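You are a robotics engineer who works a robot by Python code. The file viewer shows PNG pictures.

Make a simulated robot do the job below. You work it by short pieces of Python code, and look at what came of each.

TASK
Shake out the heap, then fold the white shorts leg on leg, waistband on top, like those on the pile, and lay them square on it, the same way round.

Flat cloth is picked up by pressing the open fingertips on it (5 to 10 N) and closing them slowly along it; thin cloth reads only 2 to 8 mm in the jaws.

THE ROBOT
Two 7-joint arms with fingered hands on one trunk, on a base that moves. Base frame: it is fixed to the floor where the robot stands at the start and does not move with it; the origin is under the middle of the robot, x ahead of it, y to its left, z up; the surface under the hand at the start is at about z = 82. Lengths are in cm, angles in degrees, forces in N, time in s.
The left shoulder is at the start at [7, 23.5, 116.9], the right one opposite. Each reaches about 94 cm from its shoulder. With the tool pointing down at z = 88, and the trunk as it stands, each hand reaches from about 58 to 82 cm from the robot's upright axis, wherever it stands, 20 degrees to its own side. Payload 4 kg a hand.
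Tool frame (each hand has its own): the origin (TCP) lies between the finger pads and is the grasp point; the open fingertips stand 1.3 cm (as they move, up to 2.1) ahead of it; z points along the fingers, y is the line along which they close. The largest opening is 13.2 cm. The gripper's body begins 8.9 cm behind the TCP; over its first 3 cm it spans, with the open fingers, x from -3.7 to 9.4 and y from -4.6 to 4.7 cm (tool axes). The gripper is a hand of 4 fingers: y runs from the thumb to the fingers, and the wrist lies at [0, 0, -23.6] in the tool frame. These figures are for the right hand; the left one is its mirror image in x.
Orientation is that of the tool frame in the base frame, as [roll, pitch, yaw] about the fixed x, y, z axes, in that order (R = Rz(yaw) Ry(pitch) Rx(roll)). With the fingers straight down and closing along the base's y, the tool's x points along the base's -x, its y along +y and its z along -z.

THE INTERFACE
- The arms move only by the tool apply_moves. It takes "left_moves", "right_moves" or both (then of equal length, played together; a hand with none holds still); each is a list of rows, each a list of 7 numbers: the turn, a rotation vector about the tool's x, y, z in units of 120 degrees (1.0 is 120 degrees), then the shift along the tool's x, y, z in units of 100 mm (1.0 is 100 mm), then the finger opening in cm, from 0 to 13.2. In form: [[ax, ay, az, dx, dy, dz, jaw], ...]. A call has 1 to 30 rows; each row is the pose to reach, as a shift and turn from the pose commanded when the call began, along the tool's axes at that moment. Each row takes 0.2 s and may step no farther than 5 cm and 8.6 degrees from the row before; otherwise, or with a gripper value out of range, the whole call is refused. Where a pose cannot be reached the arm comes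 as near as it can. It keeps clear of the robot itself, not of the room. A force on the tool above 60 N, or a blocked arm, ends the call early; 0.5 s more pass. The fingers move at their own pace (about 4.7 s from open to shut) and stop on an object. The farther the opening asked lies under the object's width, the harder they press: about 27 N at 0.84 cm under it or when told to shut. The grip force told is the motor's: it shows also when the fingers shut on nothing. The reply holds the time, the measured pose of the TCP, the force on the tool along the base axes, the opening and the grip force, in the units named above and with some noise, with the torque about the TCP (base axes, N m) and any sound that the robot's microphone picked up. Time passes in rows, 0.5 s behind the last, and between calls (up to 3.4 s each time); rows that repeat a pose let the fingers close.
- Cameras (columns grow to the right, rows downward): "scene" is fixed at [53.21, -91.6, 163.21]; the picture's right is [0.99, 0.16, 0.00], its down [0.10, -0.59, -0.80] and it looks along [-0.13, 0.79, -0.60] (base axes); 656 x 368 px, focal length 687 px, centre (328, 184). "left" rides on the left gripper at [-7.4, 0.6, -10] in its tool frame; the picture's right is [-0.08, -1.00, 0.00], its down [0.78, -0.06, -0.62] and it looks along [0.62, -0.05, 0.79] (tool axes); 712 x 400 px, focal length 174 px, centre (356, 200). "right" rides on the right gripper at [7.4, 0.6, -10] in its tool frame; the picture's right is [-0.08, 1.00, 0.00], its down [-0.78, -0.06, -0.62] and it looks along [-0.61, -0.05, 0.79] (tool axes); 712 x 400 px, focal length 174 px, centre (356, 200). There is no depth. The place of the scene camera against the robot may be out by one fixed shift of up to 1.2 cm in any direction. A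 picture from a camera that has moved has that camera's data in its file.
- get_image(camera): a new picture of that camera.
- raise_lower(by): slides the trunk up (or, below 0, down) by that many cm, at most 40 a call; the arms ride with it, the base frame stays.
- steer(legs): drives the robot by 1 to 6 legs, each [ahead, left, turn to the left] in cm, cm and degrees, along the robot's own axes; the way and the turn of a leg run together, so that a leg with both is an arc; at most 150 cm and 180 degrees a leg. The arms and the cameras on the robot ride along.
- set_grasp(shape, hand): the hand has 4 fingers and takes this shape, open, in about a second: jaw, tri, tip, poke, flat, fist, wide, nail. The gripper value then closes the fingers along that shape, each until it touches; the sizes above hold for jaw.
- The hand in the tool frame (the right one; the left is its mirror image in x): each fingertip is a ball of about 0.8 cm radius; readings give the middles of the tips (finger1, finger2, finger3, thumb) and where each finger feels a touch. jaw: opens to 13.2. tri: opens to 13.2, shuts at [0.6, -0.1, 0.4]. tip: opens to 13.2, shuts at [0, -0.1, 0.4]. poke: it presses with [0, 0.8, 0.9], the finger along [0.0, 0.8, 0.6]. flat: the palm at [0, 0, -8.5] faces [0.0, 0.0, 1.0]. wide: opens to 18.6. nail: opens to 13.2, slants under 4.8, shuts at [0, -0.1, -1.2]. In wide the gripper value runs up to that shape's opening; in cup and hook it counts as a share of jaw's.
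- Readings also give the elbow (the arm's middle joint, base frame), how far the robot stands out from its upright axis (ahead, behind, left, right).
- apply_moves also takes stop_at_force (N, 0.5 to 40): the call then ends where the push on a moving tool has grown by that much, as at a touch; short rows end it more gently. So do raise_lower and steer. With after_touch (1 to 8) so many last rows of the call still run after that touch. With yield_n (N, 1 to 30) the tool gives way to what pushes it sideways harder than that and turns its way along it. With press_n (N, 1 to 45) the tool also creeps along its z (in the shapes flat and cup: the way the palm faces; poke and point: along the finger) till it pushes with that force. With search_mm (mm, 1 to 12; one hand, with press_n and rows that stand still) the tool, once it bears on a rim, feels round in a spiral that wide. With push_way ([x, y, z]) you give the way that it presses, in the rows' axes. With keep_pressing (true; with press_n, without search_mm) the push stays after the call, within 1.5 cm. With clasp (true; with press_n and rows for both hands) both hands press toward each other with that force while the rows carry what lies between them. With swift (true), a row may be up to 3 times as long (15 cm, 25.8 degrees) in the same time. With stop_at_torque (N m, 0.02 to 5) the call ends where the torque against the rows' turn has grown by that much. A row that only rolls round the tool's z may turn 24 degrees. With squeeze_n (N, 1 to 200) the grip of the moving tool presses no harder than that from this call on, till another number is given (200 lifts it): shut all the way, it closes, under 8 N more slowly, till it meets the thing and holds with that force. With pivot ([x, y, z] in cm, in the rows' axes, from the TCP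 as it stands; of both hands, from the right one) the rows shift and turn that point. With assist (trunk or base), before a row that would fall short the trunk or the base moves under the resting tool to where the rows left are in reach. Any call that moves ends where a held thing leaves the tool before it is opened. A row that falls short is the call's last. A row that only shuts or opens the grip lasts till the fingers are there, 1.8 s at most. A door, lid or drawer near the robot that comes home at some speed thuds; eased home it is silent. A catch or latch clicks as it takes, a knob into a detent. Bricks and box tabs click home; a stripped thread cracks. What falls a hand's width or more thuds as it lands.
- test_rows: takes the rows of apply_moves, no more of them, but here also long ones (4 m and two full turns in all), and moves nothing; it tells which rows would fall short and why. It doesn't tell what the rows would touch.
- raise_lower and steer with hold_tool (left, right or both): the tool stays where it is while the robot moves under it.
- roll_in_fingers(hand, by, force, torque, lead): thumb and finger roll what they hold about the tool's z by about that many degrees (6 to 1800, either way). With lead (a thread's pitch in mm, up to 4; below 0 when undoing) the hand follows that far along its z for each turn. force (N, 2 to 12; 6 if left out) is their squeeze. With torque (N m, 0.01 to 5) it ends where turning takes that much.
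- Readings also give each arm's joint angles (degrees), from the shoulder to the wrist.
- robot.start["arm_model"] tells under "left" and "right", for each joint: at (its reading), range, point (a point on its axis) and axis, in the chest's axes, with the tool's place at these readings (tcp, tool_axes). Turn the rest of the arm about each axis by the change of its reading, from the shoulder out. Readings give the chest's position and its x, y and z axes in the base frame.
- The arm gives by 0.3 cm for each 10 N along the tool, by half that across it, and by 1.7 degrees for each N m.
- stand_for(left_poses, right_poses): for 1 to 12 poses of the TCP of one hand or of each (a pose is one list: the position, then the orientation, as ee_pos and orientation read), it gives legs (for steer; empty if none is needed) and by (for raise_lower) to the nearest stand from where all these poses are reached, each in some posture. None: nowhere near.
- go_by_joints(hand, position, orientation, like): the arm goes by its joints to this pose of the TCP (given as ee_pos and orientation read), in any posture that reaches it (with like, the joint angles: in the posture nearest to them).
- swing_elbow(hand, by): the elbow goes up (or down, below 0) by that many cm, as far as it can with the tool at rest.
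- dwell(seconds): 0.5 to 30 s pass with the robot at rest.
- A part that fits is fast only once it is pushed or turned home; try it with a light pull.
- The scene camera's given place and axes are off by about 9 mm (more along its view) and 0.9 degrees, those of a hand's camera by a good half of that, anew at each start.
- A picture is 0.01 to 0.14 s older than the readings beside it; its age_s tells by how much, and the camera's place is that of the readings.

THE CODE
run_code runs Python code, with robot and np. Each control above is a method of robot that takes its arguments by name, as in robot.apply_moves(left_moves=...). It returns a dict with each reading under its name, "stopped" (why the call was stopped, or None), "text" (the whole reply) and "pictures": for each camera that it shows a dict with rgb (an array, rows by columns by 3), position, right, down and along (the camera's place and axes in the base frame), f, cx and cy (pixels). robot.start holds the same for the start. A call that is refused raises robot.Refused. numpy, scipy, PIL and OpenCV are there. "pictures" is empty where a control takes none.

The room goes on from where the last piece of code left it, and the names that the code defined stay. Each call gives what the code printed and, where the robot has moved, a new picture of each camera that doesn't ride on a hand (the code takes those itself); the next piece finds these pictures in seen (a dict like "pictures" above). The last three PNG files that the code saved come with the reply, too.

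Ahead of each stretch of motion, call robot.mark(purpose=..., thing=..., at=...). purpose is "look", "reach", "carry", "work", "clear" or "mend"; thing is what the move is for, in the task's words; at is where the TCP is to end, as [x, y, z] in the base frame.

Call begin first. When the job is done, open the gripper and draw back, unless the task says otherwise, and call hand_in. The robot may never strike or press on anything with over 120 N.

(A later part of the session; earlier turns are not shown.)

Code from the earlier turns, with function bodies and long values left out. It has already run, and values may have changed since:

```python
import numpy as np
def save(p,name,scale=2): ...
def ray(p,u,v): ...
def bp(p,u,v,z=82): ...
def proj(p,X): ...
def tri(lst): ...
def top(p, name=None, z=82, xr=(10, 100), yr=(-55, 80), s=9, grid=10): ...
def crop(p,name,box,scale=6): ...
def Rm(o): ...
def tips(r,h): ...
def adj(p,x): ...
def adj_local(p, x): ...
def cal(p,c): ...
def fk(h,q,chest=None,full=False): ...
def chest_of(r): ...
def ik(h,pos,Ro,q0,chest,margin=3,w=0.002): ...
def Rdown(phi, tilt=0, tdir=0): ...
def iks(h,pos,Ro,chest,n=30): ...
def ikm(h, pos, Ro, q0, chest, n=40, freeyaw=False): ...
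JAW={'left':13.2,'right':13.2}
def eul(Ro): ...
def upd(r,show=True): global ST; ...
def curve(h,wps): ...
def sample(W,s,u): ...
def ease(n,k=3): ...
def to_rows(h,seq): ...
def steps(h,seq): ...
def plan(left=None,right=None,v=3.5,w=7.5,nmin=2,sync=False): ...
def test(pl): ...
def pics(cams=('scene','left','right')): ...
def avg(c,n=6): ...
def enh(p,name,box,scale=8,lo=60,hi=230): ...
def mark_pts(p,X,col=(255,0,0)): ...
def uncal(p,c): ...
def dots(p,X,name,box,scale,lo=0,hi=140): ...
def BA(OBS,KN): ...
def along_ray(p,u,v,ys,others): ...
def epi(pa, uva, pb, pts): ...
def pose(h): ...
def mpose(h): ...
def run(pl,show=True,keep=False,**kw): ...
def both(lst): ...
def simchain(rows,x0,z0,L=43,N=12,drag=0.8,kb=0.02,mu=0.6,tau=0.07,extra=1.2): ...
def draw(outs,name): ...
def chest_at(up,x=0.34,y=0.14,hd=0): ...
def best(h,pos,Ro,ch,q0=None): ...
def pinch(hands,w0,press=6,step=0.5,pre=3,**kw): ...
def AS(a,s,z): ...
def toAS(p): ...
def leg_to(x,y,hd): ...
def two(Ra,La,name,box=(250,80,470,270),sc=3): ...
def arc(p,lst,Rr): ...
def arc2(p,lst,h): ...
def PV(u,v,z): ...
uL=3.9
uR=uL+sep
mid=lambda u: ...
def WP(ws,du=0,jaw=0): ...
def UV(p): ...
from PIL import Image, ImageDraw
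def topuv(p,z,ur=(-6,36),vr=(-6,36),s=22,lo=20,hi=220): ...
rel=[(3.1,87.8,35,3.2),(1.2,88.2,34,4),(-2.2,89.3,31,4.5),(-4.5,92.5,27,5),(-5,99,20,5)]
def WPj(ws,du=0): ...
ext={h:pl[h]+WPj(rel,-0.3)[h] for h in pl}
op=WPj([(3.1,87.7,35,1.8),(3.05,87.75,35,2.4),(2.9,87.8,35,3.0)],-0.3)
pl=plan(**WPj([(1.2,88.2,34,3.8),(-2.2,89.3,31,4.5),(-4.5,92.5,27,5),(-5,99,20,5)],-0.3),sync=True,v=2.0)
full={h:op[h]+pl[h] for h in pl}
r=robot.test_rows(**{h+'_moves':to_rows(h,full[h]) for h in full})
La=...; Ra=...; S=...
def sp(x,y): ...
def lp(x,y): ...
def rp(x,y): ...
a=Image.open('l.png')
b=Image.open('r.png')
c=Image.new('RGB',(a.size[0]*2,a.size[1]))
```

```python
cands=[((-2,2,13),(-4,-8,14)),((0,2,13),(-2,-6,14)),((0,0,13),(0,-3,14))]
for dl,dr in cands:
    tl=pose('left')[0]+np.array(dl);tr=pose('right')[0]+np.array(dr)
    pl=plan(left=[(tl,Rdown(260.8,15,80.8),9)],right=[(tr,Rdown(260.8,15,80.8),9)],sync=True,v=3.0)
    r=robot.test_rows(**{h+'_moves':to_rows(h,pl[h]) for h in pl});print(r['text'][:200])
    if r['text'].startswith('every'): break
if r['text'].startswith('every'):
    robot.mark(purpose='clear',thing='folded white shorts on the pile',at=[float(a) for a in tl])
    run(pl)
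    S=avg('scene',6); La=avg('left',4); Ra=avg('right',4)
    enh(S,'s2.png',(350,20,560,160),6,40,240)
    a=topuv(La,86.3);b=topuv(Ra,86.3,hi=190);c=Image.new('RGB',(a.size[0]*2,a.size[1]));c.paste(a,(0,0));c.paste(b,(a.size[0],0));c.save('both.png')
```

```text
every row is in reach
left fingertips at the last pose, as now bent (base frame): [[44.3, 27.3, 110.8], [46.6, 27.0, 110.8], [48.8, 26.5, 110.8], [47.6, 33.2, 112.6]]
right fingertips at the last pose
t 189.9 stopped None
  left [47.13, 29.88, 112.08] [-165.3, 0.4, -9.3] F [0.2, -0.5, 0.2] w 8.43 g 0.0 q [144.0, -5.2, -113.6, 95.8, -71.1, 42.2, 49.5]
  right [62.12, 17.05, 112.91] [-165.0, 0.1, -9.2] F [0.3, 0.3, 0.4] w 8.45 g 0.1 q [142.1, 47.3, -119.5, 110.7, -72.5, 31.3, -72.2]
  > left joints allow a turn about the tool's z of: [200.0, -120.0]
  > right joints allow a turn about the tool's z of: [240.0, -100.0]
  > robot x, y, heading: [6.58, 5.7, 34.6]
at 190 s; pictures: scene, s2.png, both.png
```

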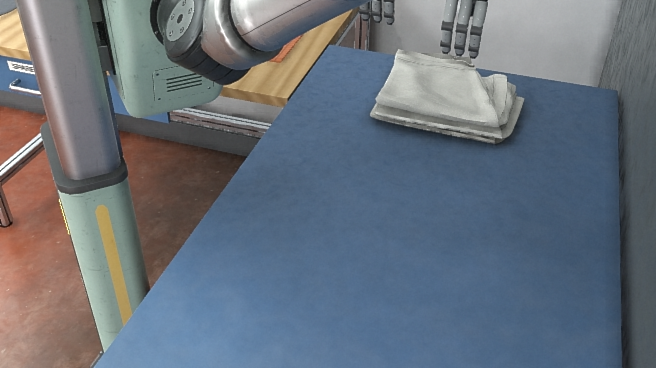

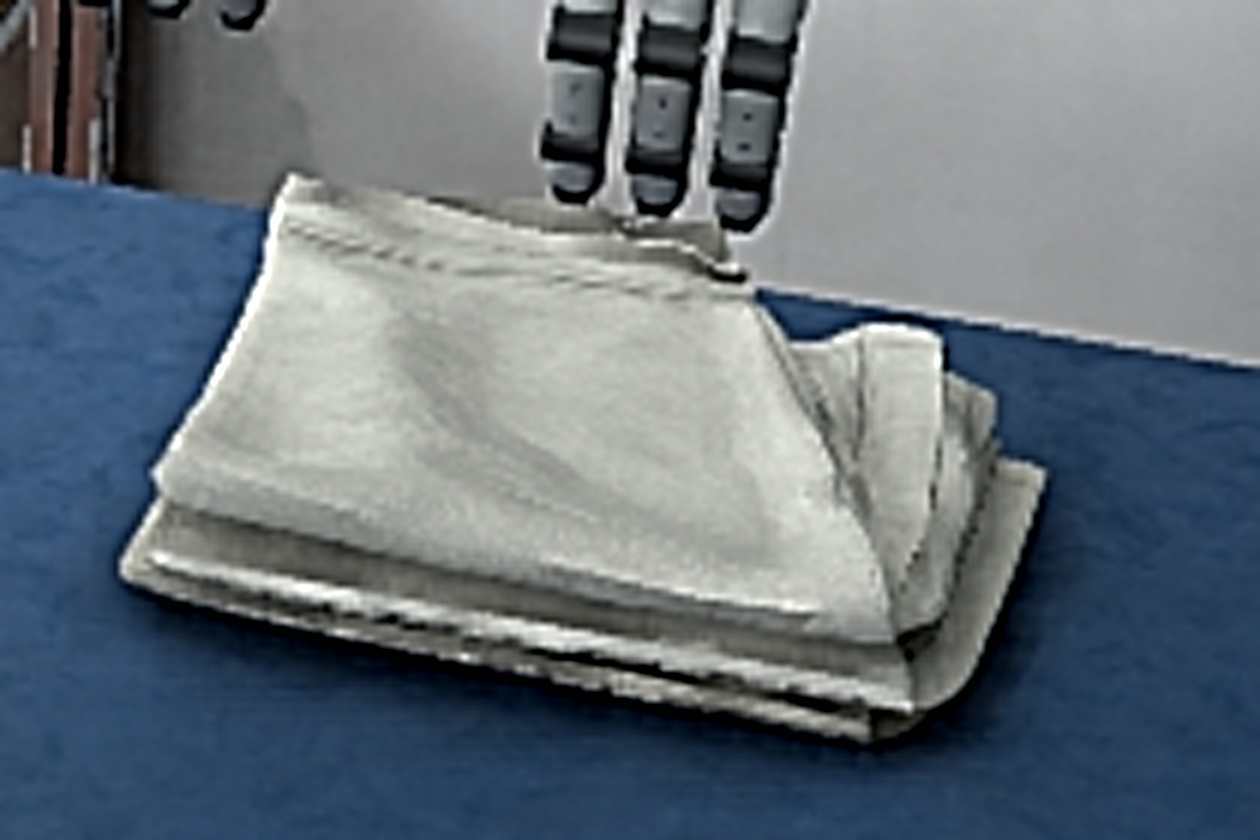

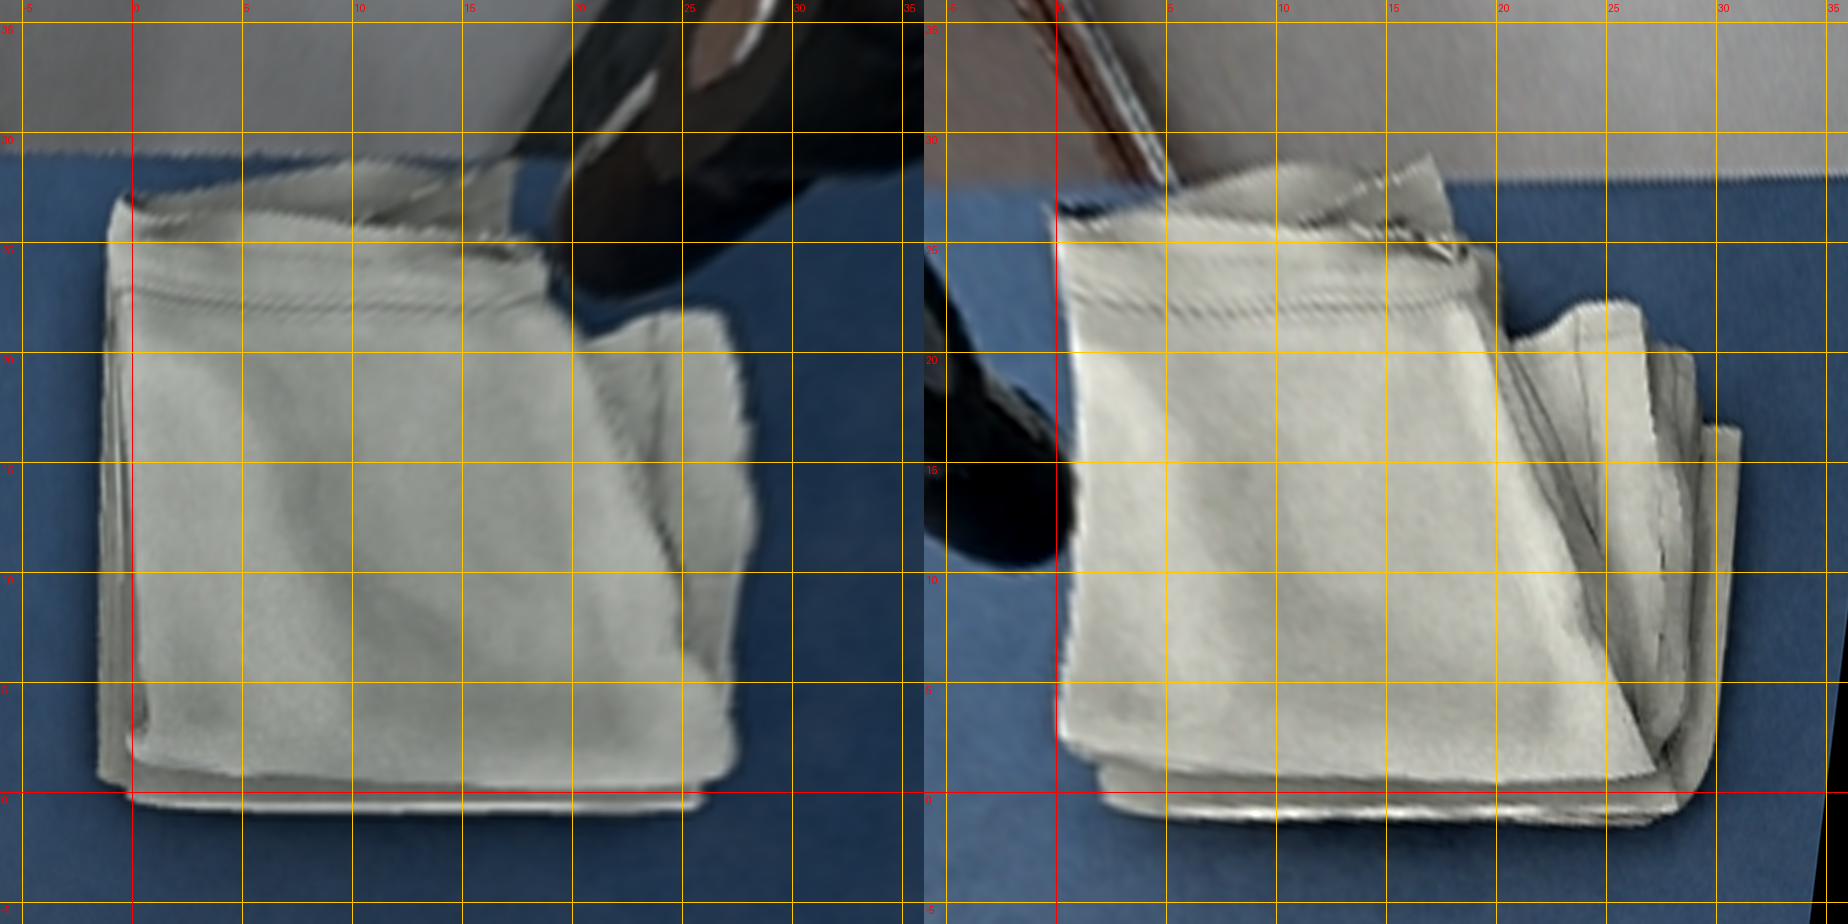

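Request:
hand_in()

```text
Handed in.
```

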